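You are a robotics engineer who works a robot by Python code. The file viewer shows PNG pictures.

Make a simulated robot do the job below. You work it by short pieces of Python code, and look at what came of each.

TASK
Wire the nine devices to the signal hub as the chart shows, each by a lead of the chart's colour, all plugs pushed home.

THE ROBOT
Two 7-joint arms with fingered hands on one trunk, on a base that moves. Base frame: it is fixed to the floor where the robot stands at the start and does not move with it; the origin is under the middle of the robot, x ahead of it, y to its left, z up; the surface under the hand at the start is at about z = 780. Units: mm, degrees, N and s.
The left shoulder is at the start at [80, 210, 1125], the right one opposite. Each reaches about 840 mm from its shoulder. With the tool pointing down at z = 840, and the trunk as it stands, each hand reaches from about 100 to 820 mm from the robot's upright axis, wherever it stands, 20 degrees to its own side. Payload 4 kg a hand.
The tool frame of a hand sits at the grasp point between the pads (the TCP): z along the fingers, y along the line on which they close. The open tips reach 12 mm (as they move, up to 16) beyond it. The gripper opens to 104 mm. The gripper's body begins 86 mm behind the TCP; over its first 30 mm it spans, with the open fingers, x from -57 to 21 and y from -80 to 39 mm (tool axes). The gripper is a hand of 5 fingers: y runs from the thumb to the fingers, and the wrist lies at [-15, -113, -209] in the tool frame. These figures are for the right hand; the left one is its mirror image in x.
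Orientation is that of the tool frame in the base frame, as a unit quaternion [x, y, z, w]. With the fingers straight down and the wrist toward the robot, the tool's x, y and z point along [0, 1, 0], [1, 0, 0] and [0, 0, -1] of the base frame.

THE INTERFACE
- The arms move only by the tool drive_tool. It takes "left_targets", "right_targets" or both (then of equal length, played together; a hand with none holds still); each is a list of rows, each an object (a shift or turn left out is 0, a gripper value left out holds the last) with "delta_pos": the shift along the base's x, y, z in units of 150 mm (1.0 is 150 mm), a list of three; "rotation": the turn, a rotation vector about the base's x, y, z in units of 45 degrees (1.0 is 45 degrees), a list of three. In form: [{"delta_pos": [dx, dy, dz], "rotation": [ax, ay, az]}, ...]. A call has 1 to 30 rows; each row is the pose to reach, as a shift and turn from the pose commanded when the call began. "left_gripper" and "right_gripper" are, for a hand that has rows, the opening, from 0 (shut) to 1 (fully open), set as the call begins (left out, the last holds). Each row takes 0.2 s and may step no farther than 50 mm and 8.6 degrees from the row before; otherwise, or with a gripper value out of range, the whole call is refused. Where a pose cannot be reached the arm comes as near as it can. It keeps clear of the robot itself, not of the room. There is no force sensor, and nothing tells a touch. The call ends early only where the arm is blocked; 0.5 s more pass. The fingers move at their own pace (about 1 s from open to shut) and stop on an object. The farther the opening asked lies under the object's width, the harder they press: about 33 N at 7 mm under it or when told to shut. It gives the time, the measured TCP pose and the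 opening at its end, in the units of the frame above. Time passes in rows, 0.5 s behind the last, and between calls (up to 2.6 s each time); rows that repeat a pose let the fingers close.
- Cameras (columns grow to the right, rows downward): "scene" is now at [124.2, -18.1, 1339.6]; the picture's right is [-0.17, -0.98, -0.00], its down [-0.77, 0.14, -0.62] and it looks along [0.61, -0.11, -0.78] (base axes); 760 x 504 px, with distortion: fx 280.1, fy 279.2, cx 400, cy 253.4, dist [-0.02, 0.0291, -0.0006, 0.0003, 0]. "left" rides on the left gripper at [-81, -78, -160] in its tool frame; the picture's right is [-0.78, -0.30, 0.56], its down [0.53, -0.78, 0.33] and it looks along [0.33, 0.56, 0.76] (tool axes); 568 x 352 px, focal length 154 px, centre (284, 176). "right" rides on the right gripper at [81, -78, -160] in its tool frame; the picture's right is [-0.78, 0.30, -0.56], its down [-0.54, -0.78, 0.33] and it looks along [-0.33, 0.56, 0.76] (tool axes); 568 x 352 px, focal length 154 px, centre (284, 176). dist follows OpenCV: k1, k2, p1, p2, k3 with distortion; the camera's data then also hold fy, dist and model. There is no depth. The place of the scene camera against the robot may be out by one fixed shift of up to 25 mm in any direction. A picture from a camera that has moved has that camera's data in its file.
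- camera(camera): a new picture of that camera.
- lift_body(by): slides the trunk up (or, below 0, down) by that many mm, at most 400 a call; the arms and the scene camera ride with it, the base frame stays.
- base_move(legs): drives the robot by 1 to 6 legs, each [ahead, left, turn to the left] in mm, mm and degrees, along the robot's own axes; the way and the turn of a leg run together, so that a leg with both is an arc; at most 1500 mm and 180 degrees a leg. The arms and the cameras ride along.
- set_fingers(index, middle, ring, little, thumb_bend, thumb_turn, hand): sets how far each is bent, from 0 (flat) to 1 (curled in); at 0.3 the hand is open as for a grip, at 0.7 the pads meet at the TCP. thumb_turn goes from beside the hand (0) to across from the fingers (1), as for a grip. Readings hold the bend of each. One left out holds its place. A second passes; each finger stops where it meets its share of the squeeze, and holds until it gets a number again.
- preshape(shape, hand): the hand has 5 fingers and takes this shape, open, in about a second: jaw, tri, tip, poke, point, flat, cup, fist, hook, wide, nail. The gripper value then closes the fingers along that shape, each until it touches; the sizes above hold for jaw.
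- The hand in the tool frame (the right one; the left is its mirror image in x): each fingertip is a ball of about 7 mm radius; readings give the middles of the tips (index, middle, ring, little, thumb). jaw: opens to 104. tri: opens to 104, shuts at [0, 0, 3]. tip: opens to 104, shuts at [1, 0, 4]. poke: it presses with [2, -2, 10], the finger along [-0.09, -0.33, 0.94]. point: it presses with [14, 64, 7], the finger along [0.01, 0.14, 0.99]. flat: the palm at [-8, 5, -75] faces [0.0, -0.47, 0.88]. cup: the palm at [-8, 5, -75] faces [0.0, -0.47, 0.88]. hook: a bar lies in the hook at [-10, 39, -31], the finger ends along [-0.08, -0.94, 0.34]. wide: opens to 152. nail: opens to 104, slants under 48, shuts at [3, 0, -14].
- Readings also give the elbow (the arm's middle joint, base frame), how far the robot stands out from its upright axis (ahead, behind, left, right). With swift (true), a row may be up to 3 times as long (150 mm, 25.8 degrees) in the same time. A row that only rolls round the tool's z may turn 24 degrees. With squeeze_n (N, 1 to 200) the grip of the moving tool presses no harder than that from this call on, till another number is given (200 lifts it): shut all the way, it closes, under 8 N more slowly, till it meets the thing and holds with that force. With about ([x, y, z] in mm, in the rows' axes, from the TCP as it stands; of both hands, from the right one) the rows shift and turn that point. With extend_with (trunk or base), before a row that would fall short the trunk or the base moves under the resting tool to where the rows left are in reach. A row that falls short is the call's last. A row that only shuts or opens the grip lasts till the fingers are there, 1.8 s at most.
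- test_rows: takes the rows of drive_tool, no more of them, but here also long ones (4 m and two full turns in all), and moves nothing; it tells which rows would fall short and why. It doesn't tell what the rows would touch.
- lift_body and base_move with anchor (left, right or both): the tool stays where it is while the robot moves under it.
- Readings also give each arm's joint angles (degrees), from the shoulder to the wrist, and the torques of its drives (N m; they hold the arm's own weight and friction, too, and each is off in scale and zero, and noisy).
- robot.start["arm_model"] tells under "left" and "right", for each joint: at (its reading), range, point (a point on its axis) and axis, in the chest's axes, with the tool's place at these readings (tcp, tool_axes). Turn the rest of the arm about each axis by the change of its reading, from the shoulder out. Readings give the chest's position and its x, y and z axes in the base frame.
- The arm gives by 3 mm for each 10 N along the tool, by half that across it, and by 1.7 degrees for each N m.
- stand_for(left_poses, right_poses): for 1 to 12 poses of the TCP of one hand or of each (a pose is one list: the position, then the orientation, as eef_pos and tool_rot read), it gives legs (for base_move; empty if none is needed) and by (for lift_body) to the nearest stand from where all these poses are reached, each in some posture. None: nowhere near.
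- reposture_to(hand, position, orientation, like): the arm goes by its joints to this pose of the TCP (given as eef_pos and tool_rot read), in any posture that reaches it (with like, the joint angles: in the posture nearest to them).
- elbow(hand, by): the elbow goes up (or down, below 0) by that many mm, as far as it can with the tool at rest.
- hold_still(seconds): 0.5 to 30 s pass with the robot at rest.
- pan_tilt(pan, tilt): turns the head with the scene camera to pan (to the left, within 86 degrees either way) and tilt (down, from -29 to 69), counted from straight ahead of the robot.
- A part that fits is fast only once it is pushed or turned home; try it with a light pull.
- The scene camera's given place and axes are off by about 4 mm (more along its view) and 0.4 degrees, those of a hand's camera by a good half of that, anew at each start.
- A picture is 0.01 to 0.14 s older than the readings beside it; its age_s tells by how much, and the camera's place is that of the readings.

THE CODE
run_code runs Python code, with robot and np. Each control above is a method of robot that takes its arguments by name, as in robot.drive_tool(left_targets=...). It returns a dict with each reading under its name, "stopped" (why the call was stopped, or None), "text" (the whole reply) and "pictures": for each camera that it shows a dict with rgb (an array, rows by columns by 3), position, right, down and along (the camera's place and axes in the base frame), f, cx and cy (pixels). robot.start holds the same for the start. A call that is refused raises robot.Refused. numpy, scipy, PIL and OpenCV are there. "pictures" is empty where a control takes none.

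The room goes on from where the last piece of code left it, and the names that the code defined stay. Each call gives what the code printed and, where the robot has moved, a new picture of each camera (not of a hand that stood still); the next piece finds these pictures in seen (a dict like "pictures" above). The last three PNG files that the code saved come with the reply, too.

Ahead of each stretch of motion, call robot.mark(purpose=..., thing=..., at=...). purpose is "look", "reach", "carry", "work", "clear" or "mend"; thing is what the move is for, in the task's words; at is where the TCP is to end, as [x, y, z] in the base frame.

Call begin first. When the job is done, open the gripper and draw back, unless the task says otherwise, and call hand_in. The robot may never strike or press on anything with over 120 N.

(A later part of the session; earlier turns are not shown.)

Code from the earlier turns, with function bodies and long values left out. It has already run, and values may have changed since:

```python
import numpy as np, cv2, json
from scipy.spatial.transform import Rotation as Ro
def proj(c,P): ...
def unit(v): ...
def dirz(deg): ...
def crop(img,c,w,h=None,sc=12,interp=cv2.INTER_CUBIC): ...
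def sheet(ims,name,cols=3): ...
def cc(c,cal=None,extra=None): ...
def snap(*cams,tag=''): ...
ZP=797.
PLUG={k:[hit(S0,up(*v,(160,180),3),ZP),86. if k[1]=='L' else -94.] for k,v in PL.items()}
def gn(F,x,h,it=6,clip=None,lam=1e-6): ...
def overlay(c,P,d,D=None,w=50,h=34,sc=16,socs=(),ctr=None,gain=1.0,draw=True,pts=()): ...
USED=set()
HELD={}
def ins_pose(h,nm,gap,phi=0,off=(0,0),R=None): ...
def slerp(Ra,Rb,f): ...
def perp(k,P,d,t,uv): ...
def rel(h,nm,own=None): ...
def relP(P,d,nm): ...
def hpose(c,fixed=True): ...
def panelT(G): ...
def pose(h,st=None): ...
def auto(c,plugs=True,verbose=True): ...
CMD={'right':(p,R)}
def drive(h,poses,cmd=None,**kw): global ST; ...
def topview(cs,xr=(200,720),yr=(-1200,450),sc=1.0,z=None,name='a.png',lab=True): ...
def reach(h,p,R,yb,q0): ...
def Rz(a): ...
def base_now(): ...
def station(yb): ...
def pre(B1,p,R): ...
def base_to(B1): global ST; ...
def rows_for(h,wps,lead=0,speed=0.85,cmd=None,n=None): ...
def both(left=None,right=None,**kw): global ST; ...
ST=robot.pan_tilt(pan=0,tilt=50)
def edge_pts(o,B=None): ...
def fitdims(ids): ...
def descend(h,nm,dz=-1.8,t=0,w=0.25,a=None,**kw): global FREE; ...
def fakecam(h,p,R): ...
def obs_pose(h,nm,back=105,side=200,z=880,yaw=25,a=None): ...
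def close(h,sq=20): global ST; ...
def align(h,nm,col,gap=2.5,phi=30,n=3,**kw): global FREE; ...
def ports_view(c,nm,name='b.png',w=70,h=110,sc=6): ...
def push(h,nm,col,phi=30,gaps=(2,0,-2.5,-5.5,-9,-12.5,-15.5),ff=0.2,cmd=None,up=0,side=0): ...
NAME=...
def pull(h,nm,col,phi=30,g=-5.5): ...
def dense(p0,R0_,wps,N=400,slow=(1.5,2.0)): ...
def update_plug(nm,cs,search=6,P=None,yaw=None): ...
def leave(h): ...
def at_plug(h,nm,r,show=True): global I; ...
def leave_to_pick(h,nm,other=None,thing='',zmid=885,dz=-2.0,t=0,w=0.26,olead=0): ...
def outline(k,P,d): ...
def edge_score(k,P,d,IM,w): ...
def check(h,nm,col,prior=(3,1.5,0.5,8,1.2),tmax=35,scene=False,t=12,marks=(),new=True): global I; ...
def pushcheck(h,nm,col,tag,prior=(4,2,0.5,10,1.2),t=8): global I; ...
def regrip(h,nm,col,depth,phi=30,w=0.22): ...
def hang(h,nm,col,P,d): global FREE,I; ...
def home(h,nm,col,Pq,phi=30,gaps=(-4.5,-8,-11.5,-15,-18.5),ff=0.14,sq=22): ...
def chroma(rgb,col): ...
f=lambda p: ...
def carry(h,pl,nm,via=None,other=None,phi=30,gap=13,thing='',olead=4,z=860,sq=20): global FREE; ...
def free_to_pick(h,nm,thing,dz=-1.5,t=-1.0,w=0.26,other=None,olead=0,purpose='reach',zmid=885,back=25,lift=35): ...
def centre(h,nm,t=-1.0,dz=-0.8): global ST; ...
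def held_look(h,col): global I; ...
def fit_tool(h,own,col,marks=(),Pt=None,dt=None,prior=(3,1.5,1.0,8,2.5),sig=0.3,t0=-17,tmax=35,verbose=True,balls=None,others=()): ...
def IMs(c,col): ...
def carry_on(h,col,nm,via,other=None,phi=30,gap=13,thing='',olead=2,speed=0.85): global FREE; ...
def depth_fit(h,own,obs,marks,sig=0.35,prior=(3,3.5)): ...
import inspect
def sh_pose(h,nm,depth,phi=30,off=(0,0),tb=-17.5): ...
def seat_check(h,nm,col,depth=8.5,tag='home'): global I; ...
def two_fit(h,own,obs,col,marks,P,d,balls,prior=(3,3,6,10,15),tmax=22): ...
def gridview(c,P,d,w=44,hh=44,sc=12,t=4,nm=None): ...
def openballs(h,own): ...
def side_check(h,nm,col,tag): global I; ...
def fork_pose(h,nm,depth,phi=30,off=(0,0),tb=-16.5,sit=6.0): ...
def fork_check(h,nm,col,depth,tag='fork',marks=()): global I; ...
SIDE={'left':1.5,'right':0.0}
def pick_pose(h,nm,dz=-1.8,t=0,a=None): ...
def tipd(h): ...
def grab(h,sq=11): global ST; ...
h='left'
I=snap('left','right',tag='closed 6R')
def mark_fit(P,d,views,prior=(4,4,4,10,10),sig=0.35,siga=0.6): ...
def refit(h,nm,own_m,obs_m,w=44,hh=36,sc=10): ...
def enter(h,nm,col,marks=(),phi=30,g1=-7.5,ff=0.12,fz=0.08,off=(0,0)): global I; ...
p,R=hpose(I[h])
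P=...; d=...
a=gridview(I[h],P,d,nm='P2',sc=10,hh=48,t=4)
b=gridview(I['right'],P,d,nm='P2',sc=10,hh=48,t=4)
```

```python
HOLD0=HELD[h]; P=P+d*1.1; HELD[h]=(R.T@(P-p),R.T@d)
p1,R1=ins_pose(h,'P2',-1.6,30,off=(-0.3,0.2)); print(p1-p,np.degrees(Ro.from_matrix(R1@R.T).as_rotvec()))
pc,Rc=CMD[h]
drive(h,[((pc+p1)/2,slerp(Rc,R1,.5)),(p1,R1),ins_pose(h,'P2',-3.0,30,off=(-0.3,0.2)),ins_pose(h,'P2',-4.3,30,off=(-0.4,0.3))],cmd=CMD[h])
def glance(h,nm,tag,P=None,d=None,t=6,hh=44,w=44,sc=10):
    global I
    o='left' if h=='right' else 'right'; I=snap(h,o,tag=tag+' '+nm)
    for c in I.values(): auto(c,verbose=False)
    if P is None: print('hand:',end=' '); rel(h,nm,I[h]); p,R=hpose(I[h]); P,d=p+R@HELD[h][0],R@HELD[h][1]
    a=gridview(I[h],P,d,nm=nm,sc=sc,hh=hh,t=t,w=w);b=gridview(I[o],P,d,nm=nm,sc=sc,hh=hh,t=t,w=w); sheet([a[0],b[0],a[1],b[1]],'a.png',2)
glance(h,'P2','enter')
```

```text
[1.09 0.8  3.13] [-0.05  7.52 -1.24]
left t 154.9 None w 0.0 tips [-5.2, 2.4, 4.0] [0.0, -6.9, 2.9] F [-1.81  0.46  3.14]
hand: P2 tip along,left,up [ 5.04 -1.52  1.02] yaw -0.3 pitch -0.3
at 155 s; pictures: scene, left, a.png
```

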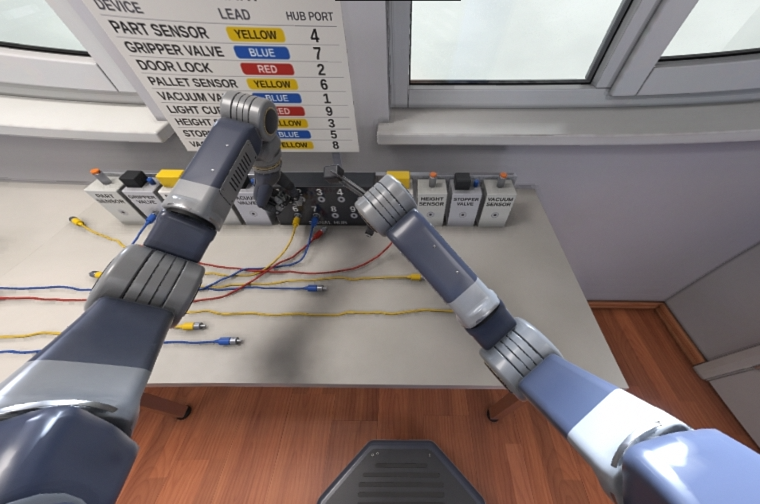

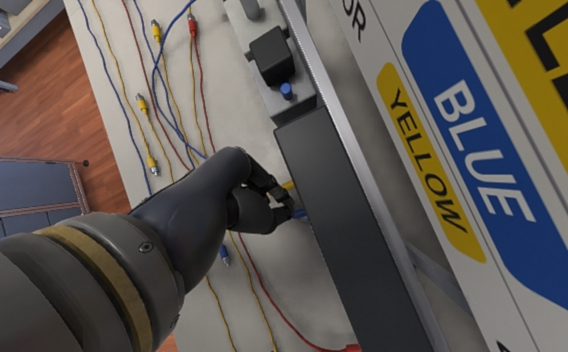

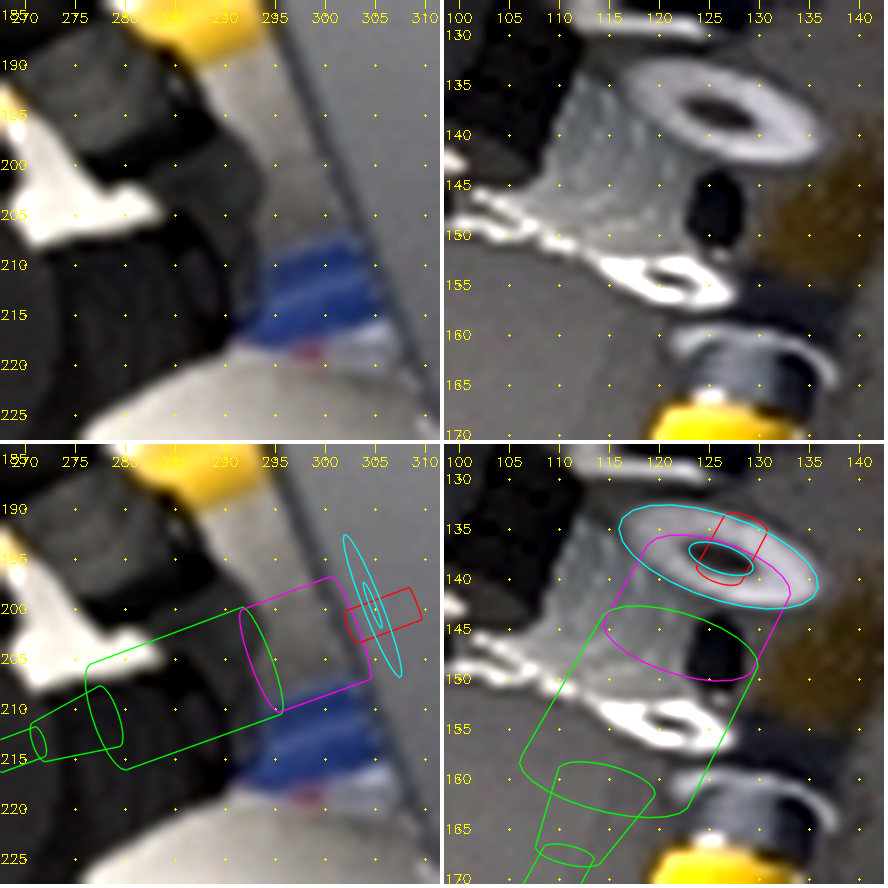

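```python
S=snap('scene')['scene']; auto(S)
topview([S,I['right']],(440,680),(-760,-440),2.6,name='a.png',z=ZP)
im,(x0,y0)=crop(I['right']['rgb'],(150,205),130,110,7,cv2.INTER_LANCZOS4); sheet([im],'b.png',1); print(x0,y0)
```

```text
locate 151 scene pts 13 edges 237 fix [-1.76  0.1  -0.18  0.04 -0.04 -0.02] sd [0.45 0.79 0.3 ] rms 0.3
85 150
at 155 s; pictures: a.png, b.png
```

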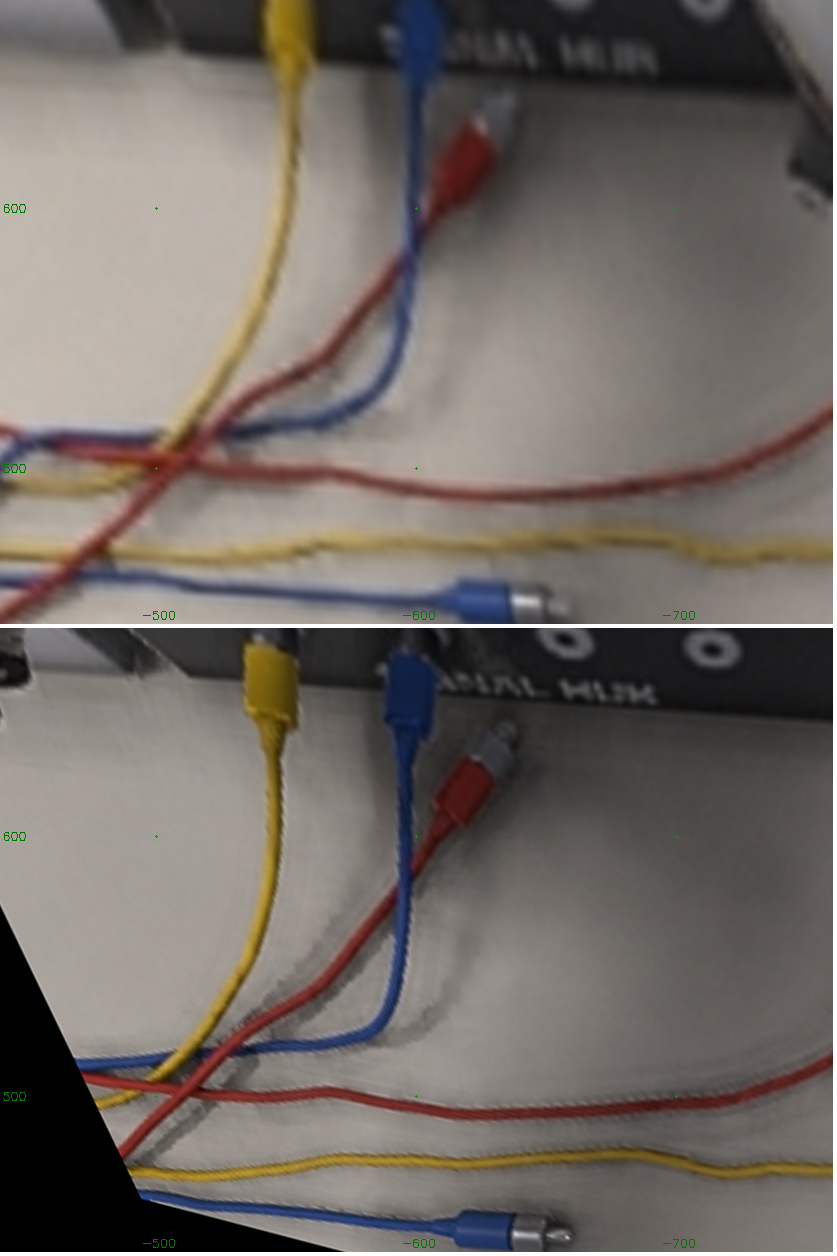

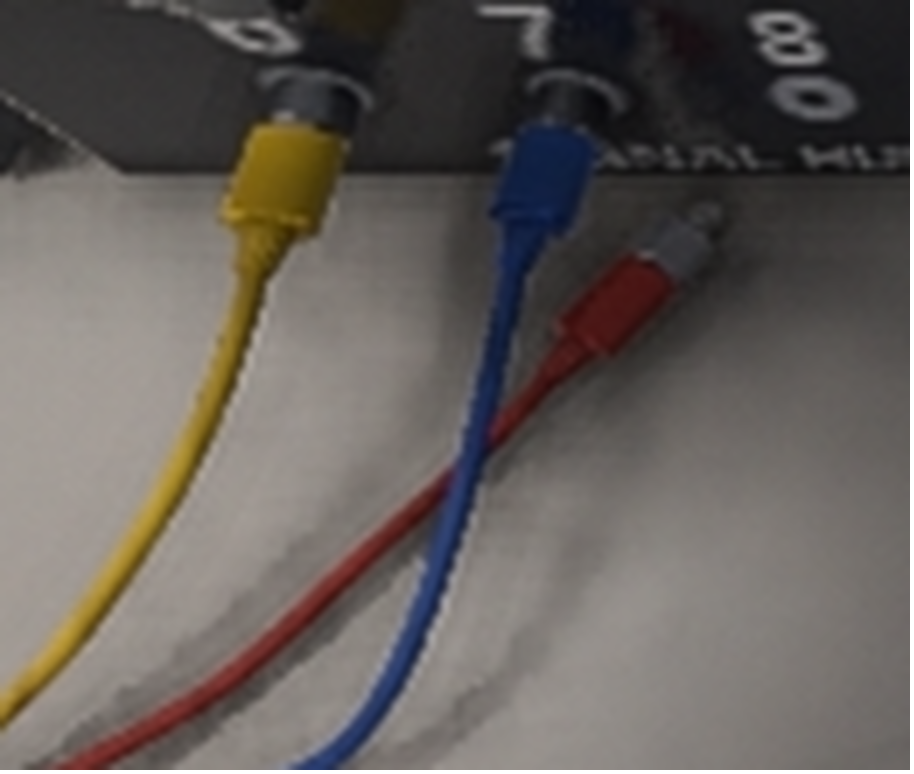

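```python
from scipy.ndimage import map_coordinates
def chroma(c,col):
    im=c['rgb'].astype(float); s=im.sum(2)+30
    return {'r':(im[...,0]-np.maximum(im[...,1],im[...,2]))/s,'y':(np.minimum(im[...,0],im[...,1])-im[...,2])/s,'b':(im[...,2]-im[...,0])/s}[col]
def cable_pt(cs,col,P,yaw,zr=(783,830),wr=12,L=5):
    """3D point of a cable near P that runs along yaw"""
    d=dirz(yaw); s=np.cross([0,0,1.],d); best=None; CH=[(cc(c),chroma(c,col)) for c in cs]
    Z,W=np.meshgrid(np.arange(zr[0],zr[1],.5),np.arange(-wr,wr,.5)); Q=np.array([P[0],P[1],0.])+W.ravel()[:,None]*s+Z.ravel()[:,None]*[0,0,1.]; sc=np.ones(len(Q))
    for k,ch in CH:
        v=0
        for t in(-L/2,0,L/2): uv=proj(k,Q+d*t); v=v+map_coordinates(ch,[uv[:,1],uv[:,0]],order=3,mode='nearest',prefilter=False)/3
        sc*=np.maximum(v,0)
    m=sc>0.8*sc.max(); return (Q[m]*sc[m,None]).sum(0)/sc[m].sum(),sc.max()
for P_,yw in[((590,-602),-37),((570,-586),-40),((555,-573),-42),((540,-557),-58),((530,-540),-58),((515,-520),-50),((490,-495),-45)]: print(P_,cable_pt([S,I['right']],'r',P_,yw))
for P_,yw in[((600,-600),-3),((570,-597),-10),((545,-592),-20),((525,-570),-70)]: print('b',P_,cable_pt([S,I['right']],'b',P_,yw,wr=22))
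for P_,yw in[((600,-550),-3),((570,-545),-15),((545,-535),-30),((520,-515),-45)]: print('y',P_,cable_pt([S,I['right']],'y',P_,yw,wr=22))
update_plug('6R',[I['right'],S],6,P=(616,-619),yaw=-33)
```

```text
(590, -602) (array([ 583.49, -610.64,  805.71]), np.float64(0.02745059592519255))
(570, -586) (array([ 569.94, -586.07,  788.89]), np.float64(0.04322856183744367))
(555, -573) (array([ 554.17, -573.92,  789.46]), np.float64(0.040235984765266464))
(540, -557) (array([ 538.87, -557.7 ,  788.69]), np.float64(0.03637610990192922))
(530, -540) (array([ 527.69, -541.44,  791.66]), np.float64(0.03832322215520955))
(515, -520) (array([ 511.14, -523.24,  792.6 ]), np.float64(0.052749174461245274))
(490, -495) (array([ 485.82, -499.18,  794.7 ]), np.float64(0.058850840290639715))
b (600, -600) (array([ 599.36, -612.18,  822.06]), np.float64(0.040156288217068584))
b (570, -597) (array([ 568.74, -604.14,  806.  ]), np.float64(0.033989582629635764))
b (545, -592) (array([ 540.49, -604.39,  812.59]), np.float64(0.03161484390107288))
b (525, -570) (array([ 521.39, -571.32,  789.63]), np.float64(0.024271308817210607))
y (600, -550) (array([ 599.15, -566.13,  819.01]), np.float64(0.0289957253620805))
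y (570, -545) (array([ 568.34, -551.19,  802.54]), np.float64(0.024649808166401013))
y (545, -535) (array([ 541.82, -540.5 ,  801.76]), np.float64(0.023439281674610412))
y (520, -515) (array([ 518.42, -516.58,  792.79]), np.float64(0.023553047281230092))
Traceback (most recent call last):
  File "code114", line 17, in <module>
    update_plug('6R',[I['right'],S],6,P=(616,-619),yaw=-33)
    ~~~~~~~~~~~^^^^^^^^^^^^^^^^^^^^^^^^^^^^^^^^^^^^^^^^^^^^
  File "code61", line 14, in update_plug
    P=np.array([P[0],P[1],ZP]); k=cc(cs[0]); f=find_plug(k,P,dirz(yaw),COL[nm[0]],search); Q=hit(k,f['uv'],ZP)
                                               ~~~~~~~~~^^^^^^^^^^^^^^^^^^^^^^^^^^^^^^^^^
  File "code13", line 49, in find_plug
    G=cv2.copyMakeBorder(chroma(c['rgb'],col).astype(np.float32),search,search,search,search,cv2.BORDER_REPLICATE)
                         ~~~~~~^^^^^^^^^^^^^^
  File "code114", line 3, in chroma
    im=c['rgb'].astype(float); s=im.sum(2)+30
       ~^^^^^^^
IndexError: only integers, slices (`:`), ellipsis (`...`), numpy.newaxis (`None`) and integer or boolean arrays are valid indices
at 155 s; pictures: none, as the robot has not moved
```

```python
import linecache,re
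chroma2=chroma
exec(inspect.getsource(cable_pt).replace('chroma(','chroma2('))
hits=[]
for k,v in list(linecache.cache.items()):
    if k.startswith('code') and len(v)>2:
        src=''.join(v[2])
        for m in re.finditer(r'^def chroma\(.*\n(?:[ \t]+.*\n)*',src,re.M): hits.append((int(k[4:]),m.group(0)))
for k,s in sorted(hits): print(k,s)
exec([s for k,s in sorted(hits) if k<114][-1])
update_plug('6R',[I['right'],S],6,P=(616,-619),yaw=-33)
```

```text
13 def chroma(rgb,col):
    r,g,b=[rgb[...,i].astype(float) for i in range(3)]
    return {'b':b-(r+g)/2,'r':r-(g+b)/2,'y':(r+g)/2-b}[col]

68 def chroma(rgb,col):
    r,g,b=[rgb[...,i].astype(float) for i in range(3)]
    return {'b':b-(r+g)/2,'r':r-1.15*np.maximum(g,b)+10,'y':np.minimum(r,g)-b}[col]

114 def chroma(c,col):
    im=c['rgb'].astype(float); s=im.sum(2)+30
    return {'r':(im[...,0]-np.maximum(im[...,1],im[...,2]))/s,'y':(np.minimum(im[...,0],im[...,1])-im[...,2])/s,'b':(im[...,2]-im[...,0])/s}[col]

6R [ 616.39 -618.22  789.29] -34.4 q 0.165 moved [198.09  86.39]
at 155 s; pictures: none, as the robot has not moved
```

```python
C0,_=cable_pt([S,I['right']],'r',(557,-576),-42); print(C0)
PLUG['6C']=[np.array([C0[0],C0[1],ZP]),-42.]
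SIDE['left']=1.0
free_to_pick('left','6C','red lead under the blue cable',dz=-0.3,t=0,w=0.10,purpose='mend',zmid=850,back=45,lift=4)
```

```text
[ 557.11 -575.88  789.14]
rows 13 t 157.8 None left [555.1, -572.5, 793.5] w 12.0 q [ 53.  46. -77.  92.  11. -74.  90.] el [ 169. -424.  914.]
pinch-plug along,side,up [-1.04  0.96  0.81] tips [-0.8, 11.1, 4.0] [0.1, -13.5, 1.4] tq [-0.54, 6.98, 3.82, 5.81, -0.92, 0.12, -0.17]
at 158 s; pictures: scene, left, a.png
```

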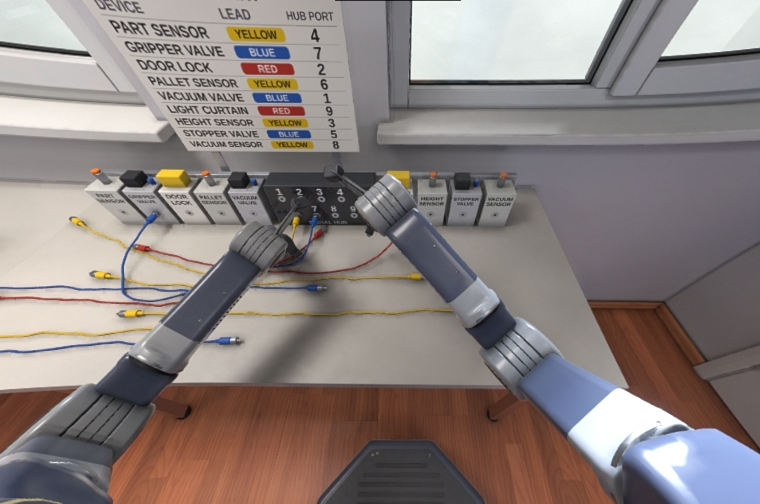

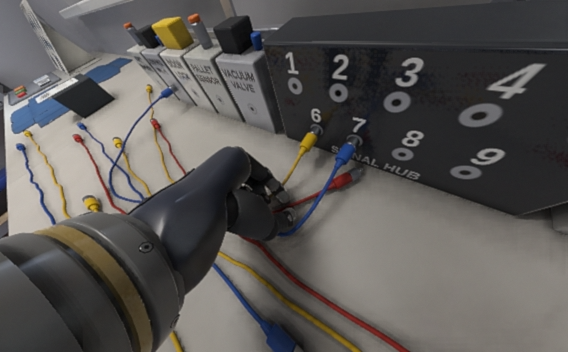

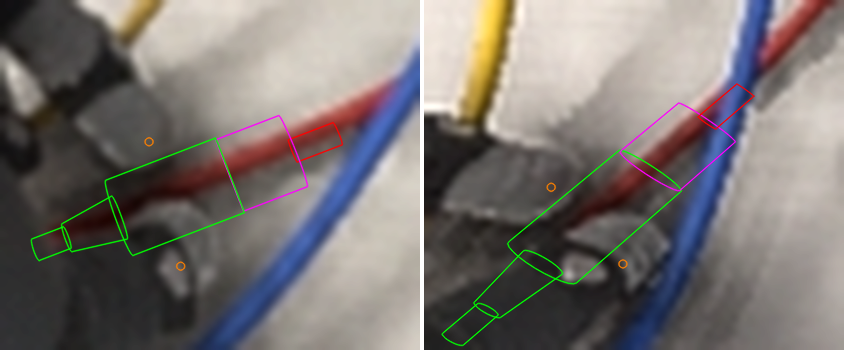

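```python
p,R=pose(h); dC=dirz(-42)
drive(h,[(p+[0,0,-0.6],R)],left_gripper=0.0,squeeze_n=8)
robot.mark(purpose='mend',thing='red lead out from under the blue cable',at=(p-dC*66+[0,0,24]).round(1).tolist())
drive(h,[(p-dC*s+[0,0,z],R) for s,z in((3,3),(12,7),(26,12))],cmd=CMD[h])
I=snap('left','right',tag='cable')
for c in I.values(): auto(c,verbose=False)
sheet([crop(I['left']['rgb'],(310,205),130,90,4,cv2.INTER_LANCZOS4)[0],crop(I['right']['rgb'],(140,215),130,90,4,cv2.INTER_LANCZOS4)[0]],'a.png',2)
```

```text
left t 158.9 None w 0.0 tips [-2.1, 2.2, 4.5] [-0.4, -7.0, 4.9] F [-0.75 -0.34  0.55]
left t 160.1 None w 0.0 tips [-1.3, 4.6, 4.3] [0.5, -2.0, 3.8] F [ 0.71 -0.19 -1.15]
at 160 s; pictures: scene, left, a.png
```

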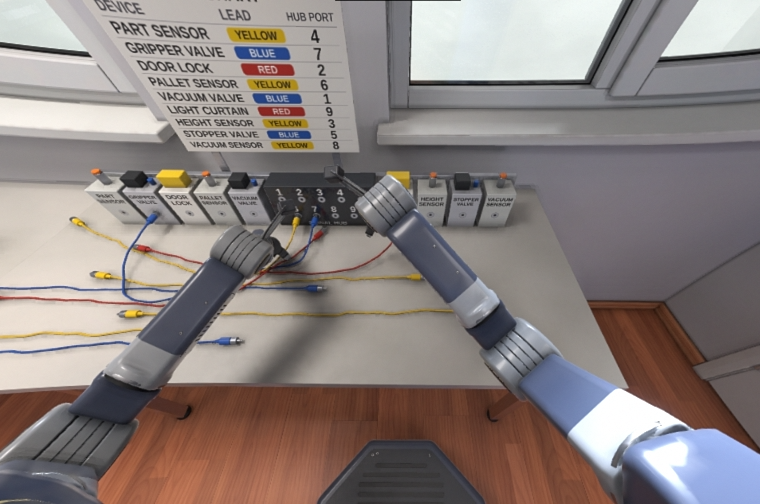

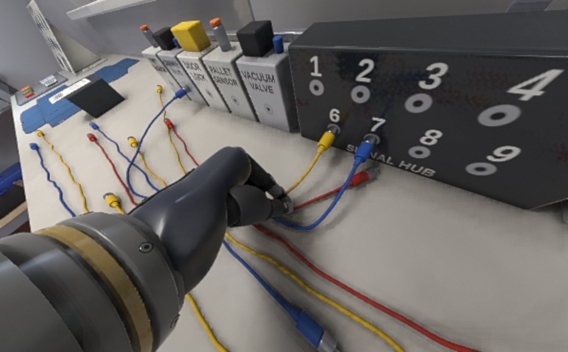

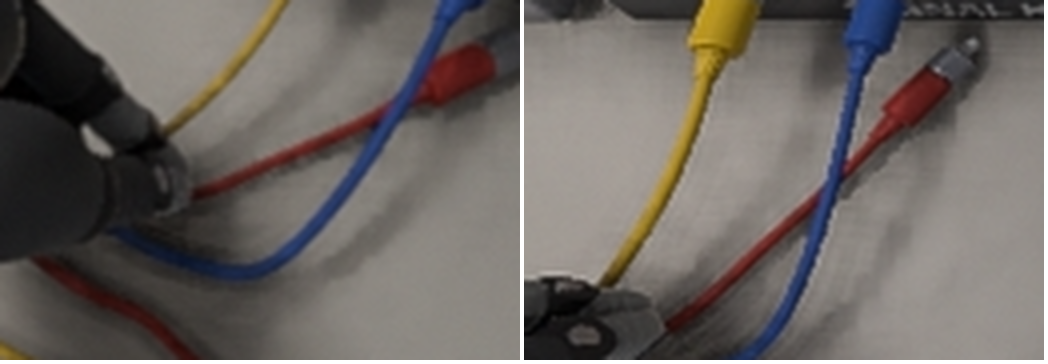

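```python
S=snap('scene')['scene']; auto(S,verbose=False)
C1,_=cable_pt([I['left'],I['right']],'r',(567,-584),-40,zr=(783,796)); C2,_=cable_pt([I['left'],I['right']],'r',(552,-571),-40,zr=(783,796)); print(C1,C2)
p,R=pose(h); tipm=(np.array(ST[h+'_fingertips'][0])+np.array(ST[h+'_fingertips'][4]))/2; print(tipm,p+R@tipm)
tg=np.array([C1[0],C1[1],786.5])-R@tipm; FREE=ST
robot.mark(purpose='mend',thing='red lead out from under the blue cable',at=tg.round(1).tolist())
drive(h,[(p+(tg-p)*[.5,.5,0]+[0,0,1],R),(tg+[0,0,14],R),(tg+[0,0,6],R),(tg,R)])
p2,R2=pose(h); print('ball mid',p2+R2@((np.array(ST[h+'_fingertips'][0])+np.array(ST[h+'_fingertips'][4]))/2),p2-tg)
I=snap('left','right',tag='cable')
for c in I.values(): auto(c,verbose=False)
sheet([crop(I['left']['rgb'],(300,205),90,66,6,cv2.INTER_LANCZOS4)[0],crop(I['right']['rgb'],(140,220),90,66,6,cv2.INTER_LANCZOS4)[0]],'a.png',2)
```

```text
[ 567.48 -583.43  788.34] [ 552.24 -570.72  787.52]
[-0.4   1.3   4.05] [ 538.04 -556.89  800.76]
left t 163.7 None w 0.0 tips [-2.4, 1.0, 2.6] [2.3, -4.7, 3.5] F [ 2.12  1.66 -5.66]
ball mid [ 564.89 -585.72  790.72] [ 0.04 -0.43  3.43]
at 164 s; pictures: scene, left, a.png
```

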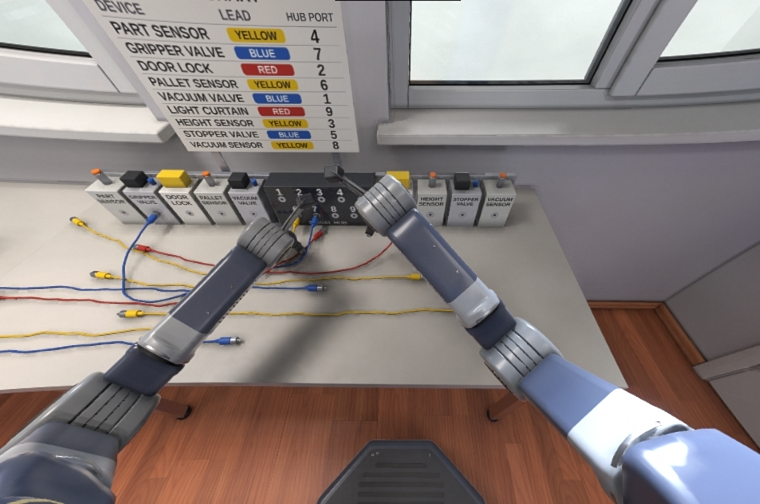

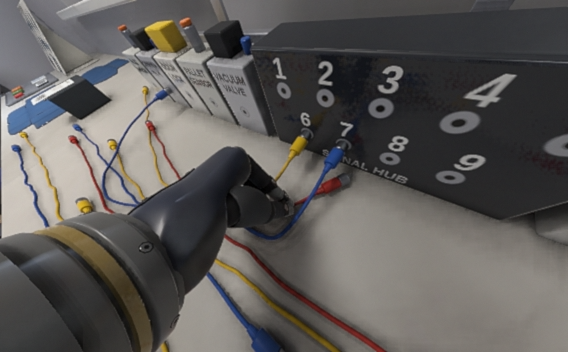

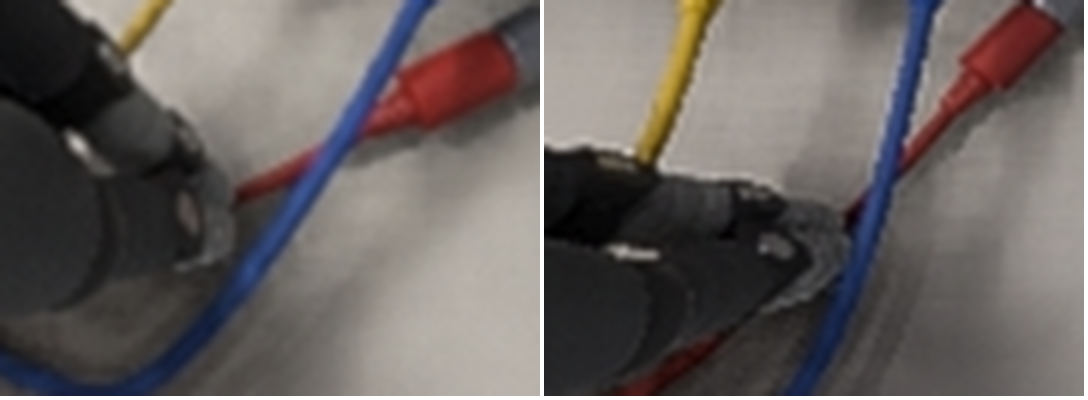

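```python
pc,Rc=CMD[h]; dC=dirz(-40)
drive(h,[(pc-dC*s,Rc) for s in(5,14,25,36,44)],cmd=CMD[h])
I=snap('left','right',tag='cable')
for c in I.values(): auto(c,verbose=False)
topview([I['left'],I['right']],(490,660),(-680,-500),3,name='a.png',z=ZP)
```

```text
left t 167.3 None w 0.0 tips [-2.8, 1.7, 4.0] [1.3, -3.9, 4.3] F [-1.19  1.43 -7.65]
at 167 s; pictures: scene, left, a.png
```

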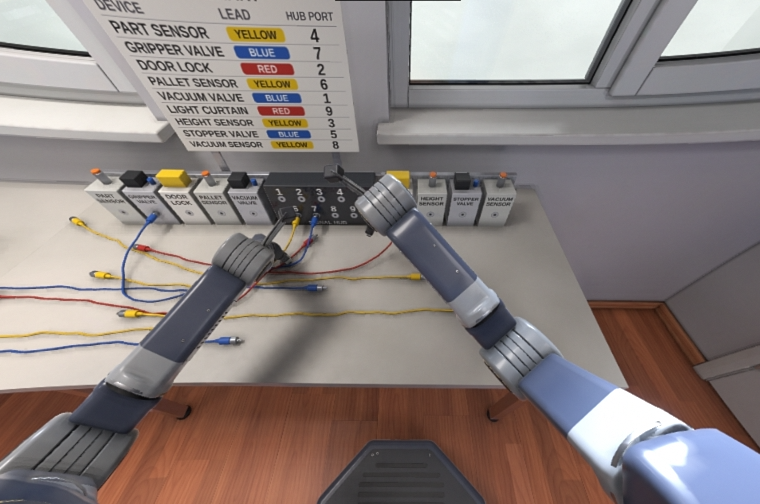

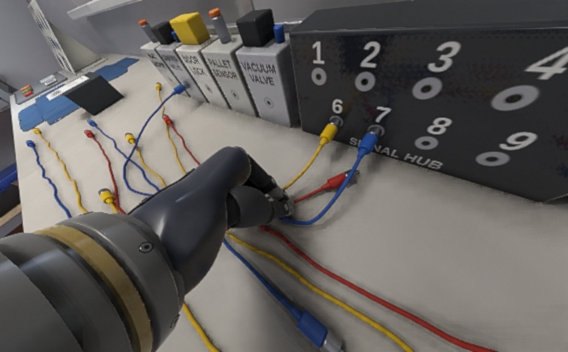

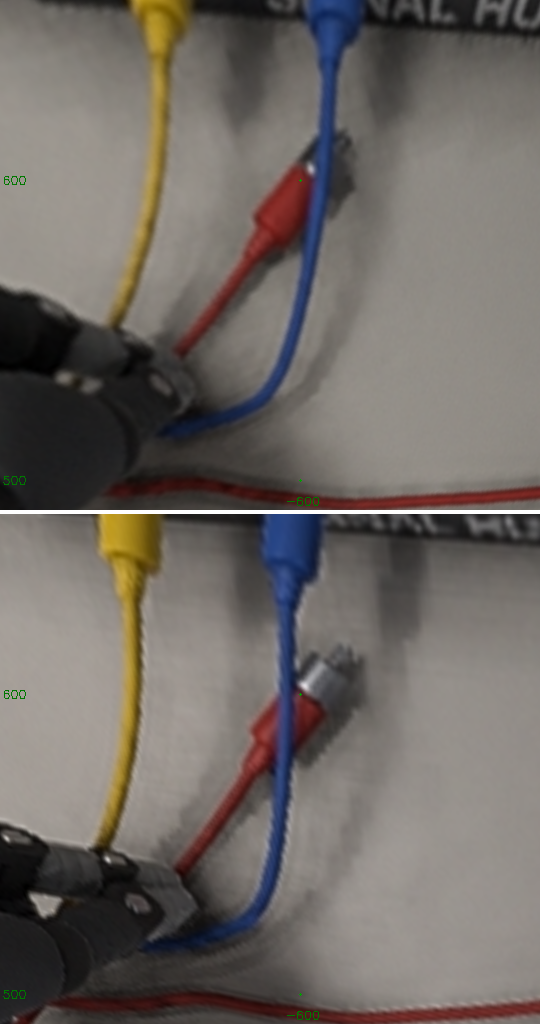

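```python
pc,Rc=CMD[h]; dC=dirz(-42)
drive(h,[(pc-dC*s+[0,0,z],Rc) for s,z in((5,0),(14,0.5),(22,1.5),(23,10),(15,28))],cmd=CMD[h])
I=snap('left','right',tag='cable')
for c in I.values(): auto(c,verbose=False)
update_plug('6R',[I['right'],I['left']],8,P=(575,-583),yaw=-38)
topview([I['left'],I['right']],(490,660),(-680,-500),3,name='a.png',z=ZP)
for P_,yw in[((590,-600),-3),((570,-597),-10),((550,-592),-20)]: print('b',P_,cable_pt([I['left'],I['right']],'b',P_,yw,wr=22))
for P_,yw in[((590,-555),-3),((570,-550),-15),((555,-545),-25)]: print('y',P_,cable_pt([I['left'],I['right']],'y',P_,yw,wr=22))
```

```text
left t 168.8 None w 0.0 tips [-1.9, 3.1, 3.5] [3.6, -2.4, 4.1] F [ 1.05  0.39 -0.39]
6R [ 581.21 -583.6   789.29] -23.0 q 0.392 moved [-35.18  34.61]
b (590, -600) (array([ 589.62, -607.24,  813.5 ]), np.float64(0.0757268448557767))
b (570, -597) (array([ 569.08, -602.2 ,  808.78]), np.float64(0.07916375918560253))
b (550, -592) (array([ 548.6 , -595.85,  805.54]), np.float64(0.0662861862680614))
y (590, -555) (array([ 589.63, -561.99,  814.  ]), np.float64(0.04002001430662459))
y (570, -550) (array([ 568.41, -555.94,  807.9 ]), np.float64(0.039714063916706004))
y (555, -545) (array([ 553.29, -548.66,  802.82]), np.float64(0.03786549351675891))
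at 169 s; pictures: scene, left, a.png
```

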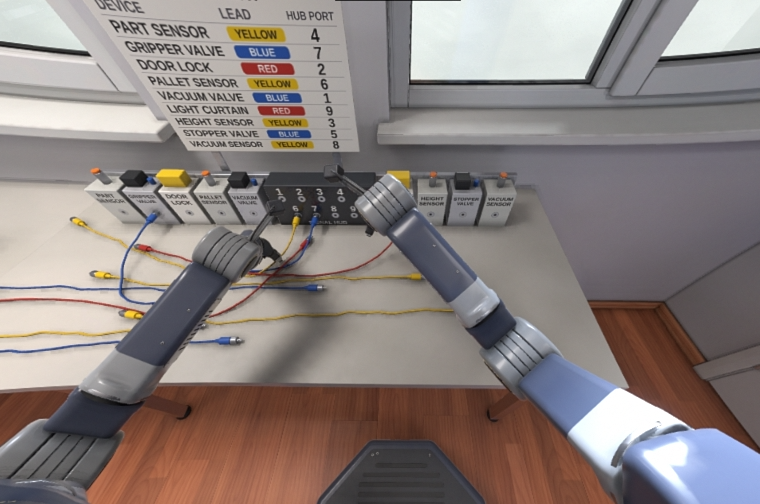

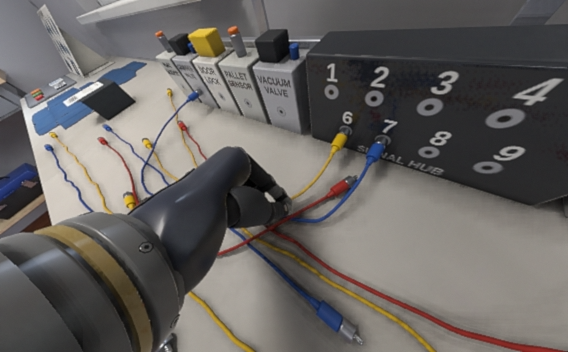

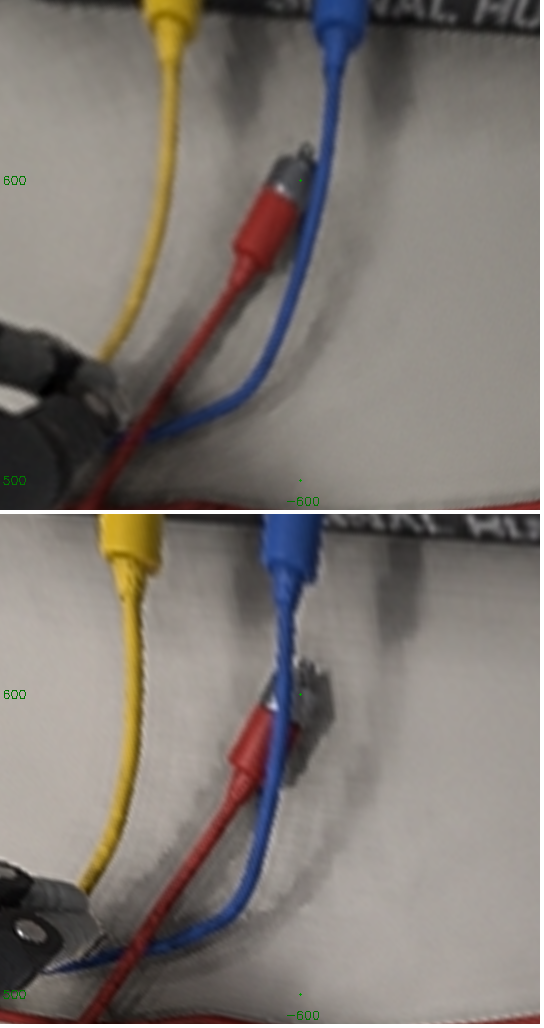

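```python
update_plug('6R',[I['left']],5,P=(583,-588),yaw=-28)
P,yaw=PLUG['6R']; sheet([overlay(cc(I[c]),P,dirz(yaw),w=60,h=50,sc=7,gain=1.4) for c in('left','right')],'b.png',2)
```

```text
6R [ 582.95 -587.61  789.29] -27.8 q 0.183 moved [ 1.74 -4.01]
at 169 s; pictures: b.png
```

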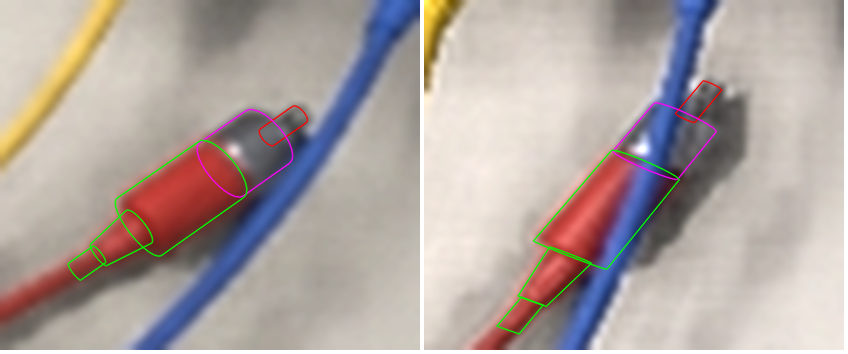

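```python
SIDE['left']=0.3; pg,Rg=pick_pose(h,'6R',-0.5,-0.5); p0,R0_=pose(h); sd=np.cross([0,0,1.],dirz(yaw))
robot.mark(purpose='mend',thing='red plug for hub port 2',at=pg.round(1).tolist())
q1=pg+sd*3+[0,0,14.5]
rows=rows_for(h,[((p0+q1)/2+[0,0,14],slerp(R0_,Rg,.6)),(q1+[0,0,12],Rg),(q1,Rg)],speed=0.6); both(left=rows)
drive(h,[(q1,Rg),(pg+sd*0.5+[0,0,9],Rg),(pg+[0,0,3],Rg),(pg,Rg)],cmd=(q1,Rg),left_gripper=0.2)
at_plug(h,'6R',ST)
```

```text
rows 9 t 171.3 None left [580.9, -582.7, 808.3] w 0.0 q [ 39.  50. -71.  84.   7. -86. 105.] el [ 212. -452.  930.]
left t 173.3 None w 18.7 tips [-0.5, 19.1, 4.3] [-1.2, -18.7, 3.1] F [-0.06  1.98 -3.24]
pinch-plug along,side,up [-1.27  1.02  0.57] tips [-0.5, 19.1, 4.3] [-1.2, -18.7, 3.1] tq [0.6, 7.18, 3.28, 4.06, -0.61, -0.36, -0.33]
at 173 s; pictures: scene, left, a.png
```

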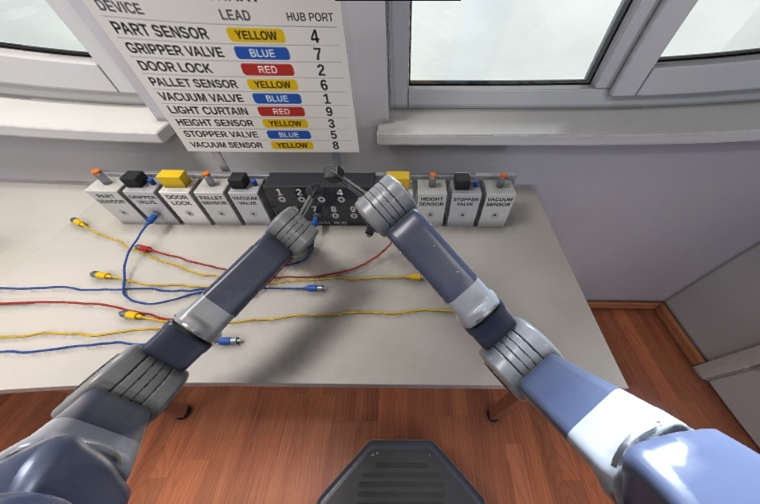

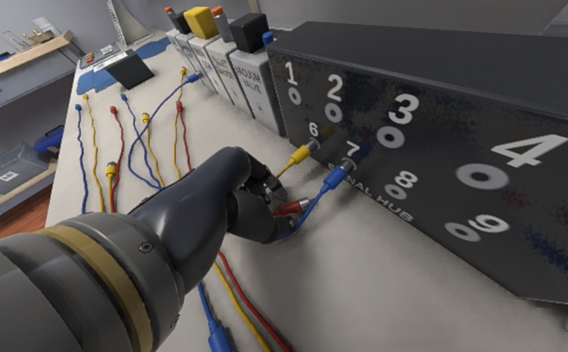

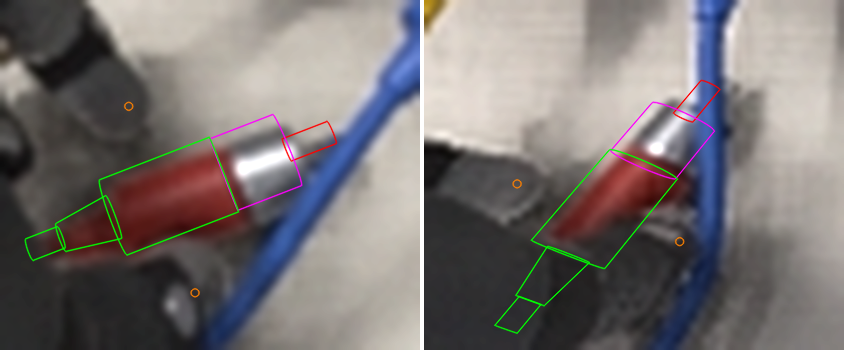

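```python
p,R=pose(h)
drive(h,[(p-sd*1.5+[0,0,-0.2],R)],left_gripper=0.0,squeeze_n=12); print(tipd(h),ST['left_eef_pos'])
I=snap('left','right',tag='closed 6R')
for c in I.values(): auto(c,verbose=False)
p,R=pose(h); ft=[p+R@np.array(ST[h+'_fingertips'][i]) for i in(0,4)]; P,yaw=PLUG['6R']
sheet([overlay(cc(I[c]),P,dirz(yaw),w=60,h=50,sc=7,pts=ft,gain=1.4) for c in('left','right')],'a.png',2)
```

```text
left t 174.0 None w 5.8 tips [-1.2, 10.1, 4.4] [0.6, -15.3, 4.5] F [ 0.08  0.34 -2.76]
25.4 [579.4, -587.2, 793.7]
at 174 s; pictures: scene, left, a.png
```

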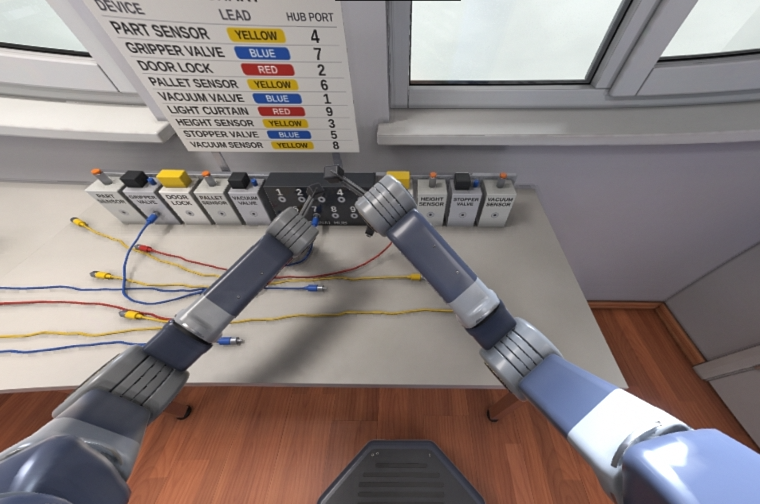

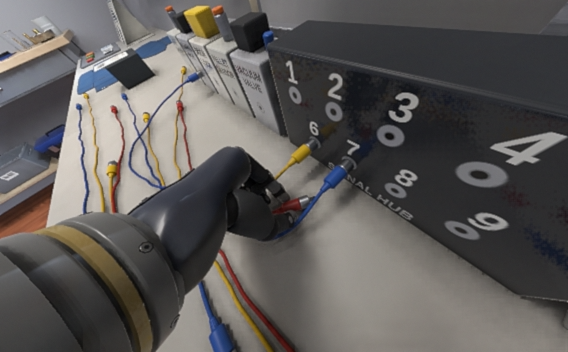

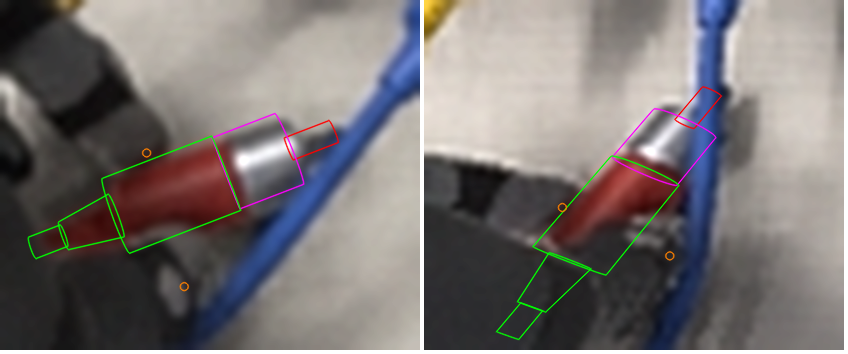

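```python
pc,Rc=CMD[h]; d_=dirz(yaw)
drive(h,[(pc+[0,0,1.0],Rc),(pc+[0,0,1.3],Rc),(pc-d_*3+[0,0,5],Rc),(pc-d_*12+sd*3+[0,0,14],Rc)],cmd=CMD[h]); print(tipd(h),ST['left_eef_pos'])
held_look(h,'r')
```

```text
left t 175.3 None w 0.8 tips [-1.5, 7.3, 4.9] [1.8, -15.0, 3.2] F [-0.73  0.87  1.67]
22.3 [569.1, -580.6, 807.1]
dx [  0.87  -2.71  -0.23 -14.29  -0.45] P [-2.91 -1.94  4.84] d [-90.63 -16.86  38.75] tip [-31.01  -7.16  16.85] score 12.5
at 175 s; pictures: scene, left, a.png
```

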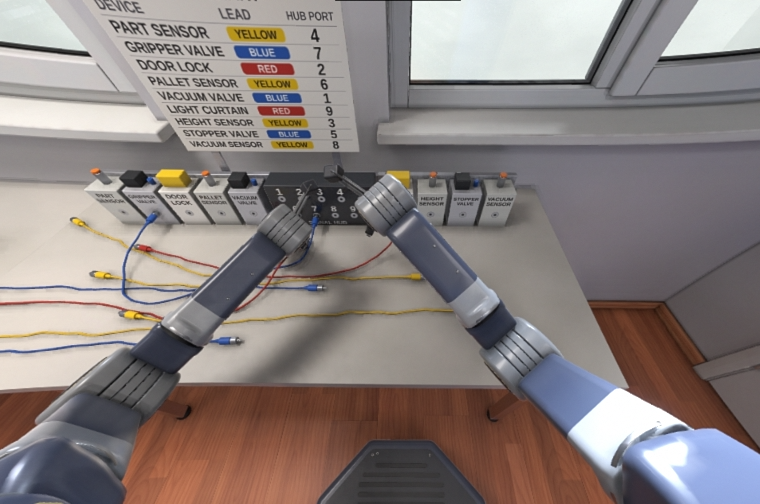

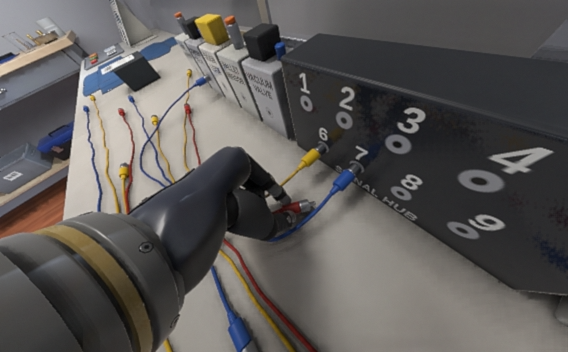

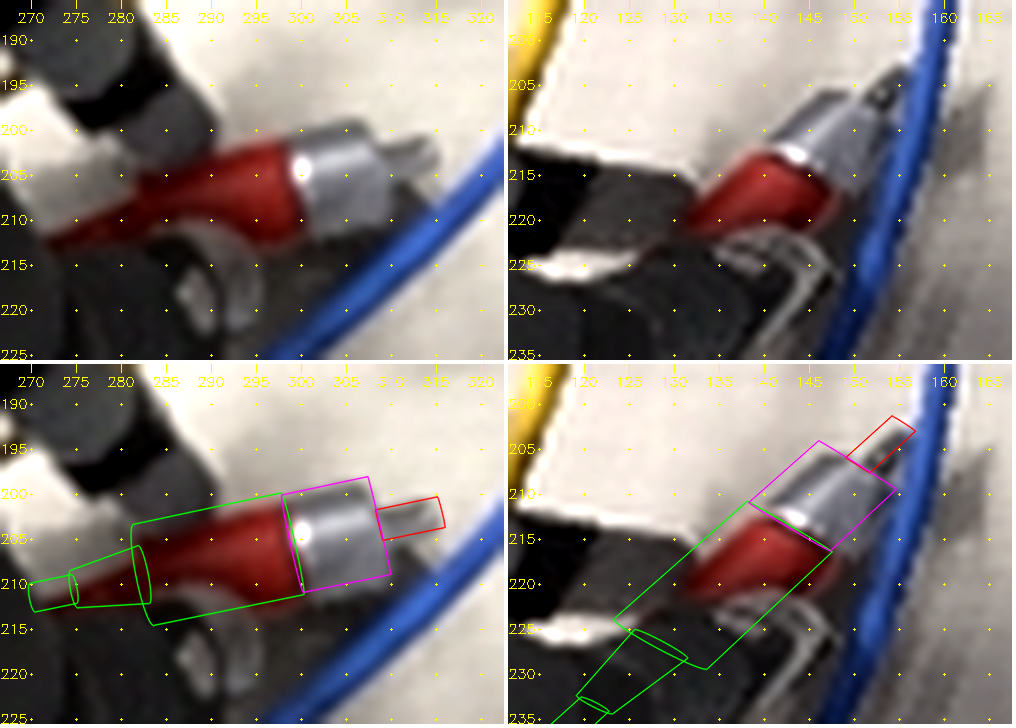

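```python
p0,R0_=CMD[h]; PLUG['6R']=[np.array([548.,-655,ZP]),-48.]; SIDE['left']=0; pg,Rg=pick_pose(h,'6R',2.6,0)
robot.mark(purpose='mend',thing='red plug to a free spot for a firmer grip',at=pg.round(1).tolist())
rows=rows_for(h,[(p0+[-8,3,26],R0_),((p0+pg)/2+[-8,0,42],slerp(R0_,Rg,.5)),(pg+[0,0,24],Rg),(pg,Rg)],cmd=CMD[h],speed=0.55)
t=robot.test_rows(left_targets=rows)['text']; print(t[:200])
if t.startswith('every'):
    both(left=rows); CMD[h]=(pg,Rg); print(tipd(h)); held_look(h,'r')
```

```text
every row is in reach
left fingertips at the last pose, as now bent (base frame): [[554.0, -651.0, 790.0], [524.0, -633.0, 844.0], [510.0, -623.0, 844.0], [501.0, -613.0, 845.0], [535.0, -664.0, 791.0
rows 13 t 178.1 None left [546.1, -655.3, 797.8] w 0.7 q [ 43.  46. -77.  93.   9. -78.  94.] el [ 199. -448.  912.]
22.3
dx [-5.76 -1.9  -0.11 -0.34 -0.09] P [ 3.2  -1.65  2.14] d [-91.93   7.4   38.64] tip [-25.3    0.64  14.12] score 9.2
at 178 s; pictures: scene, left, a.png
```

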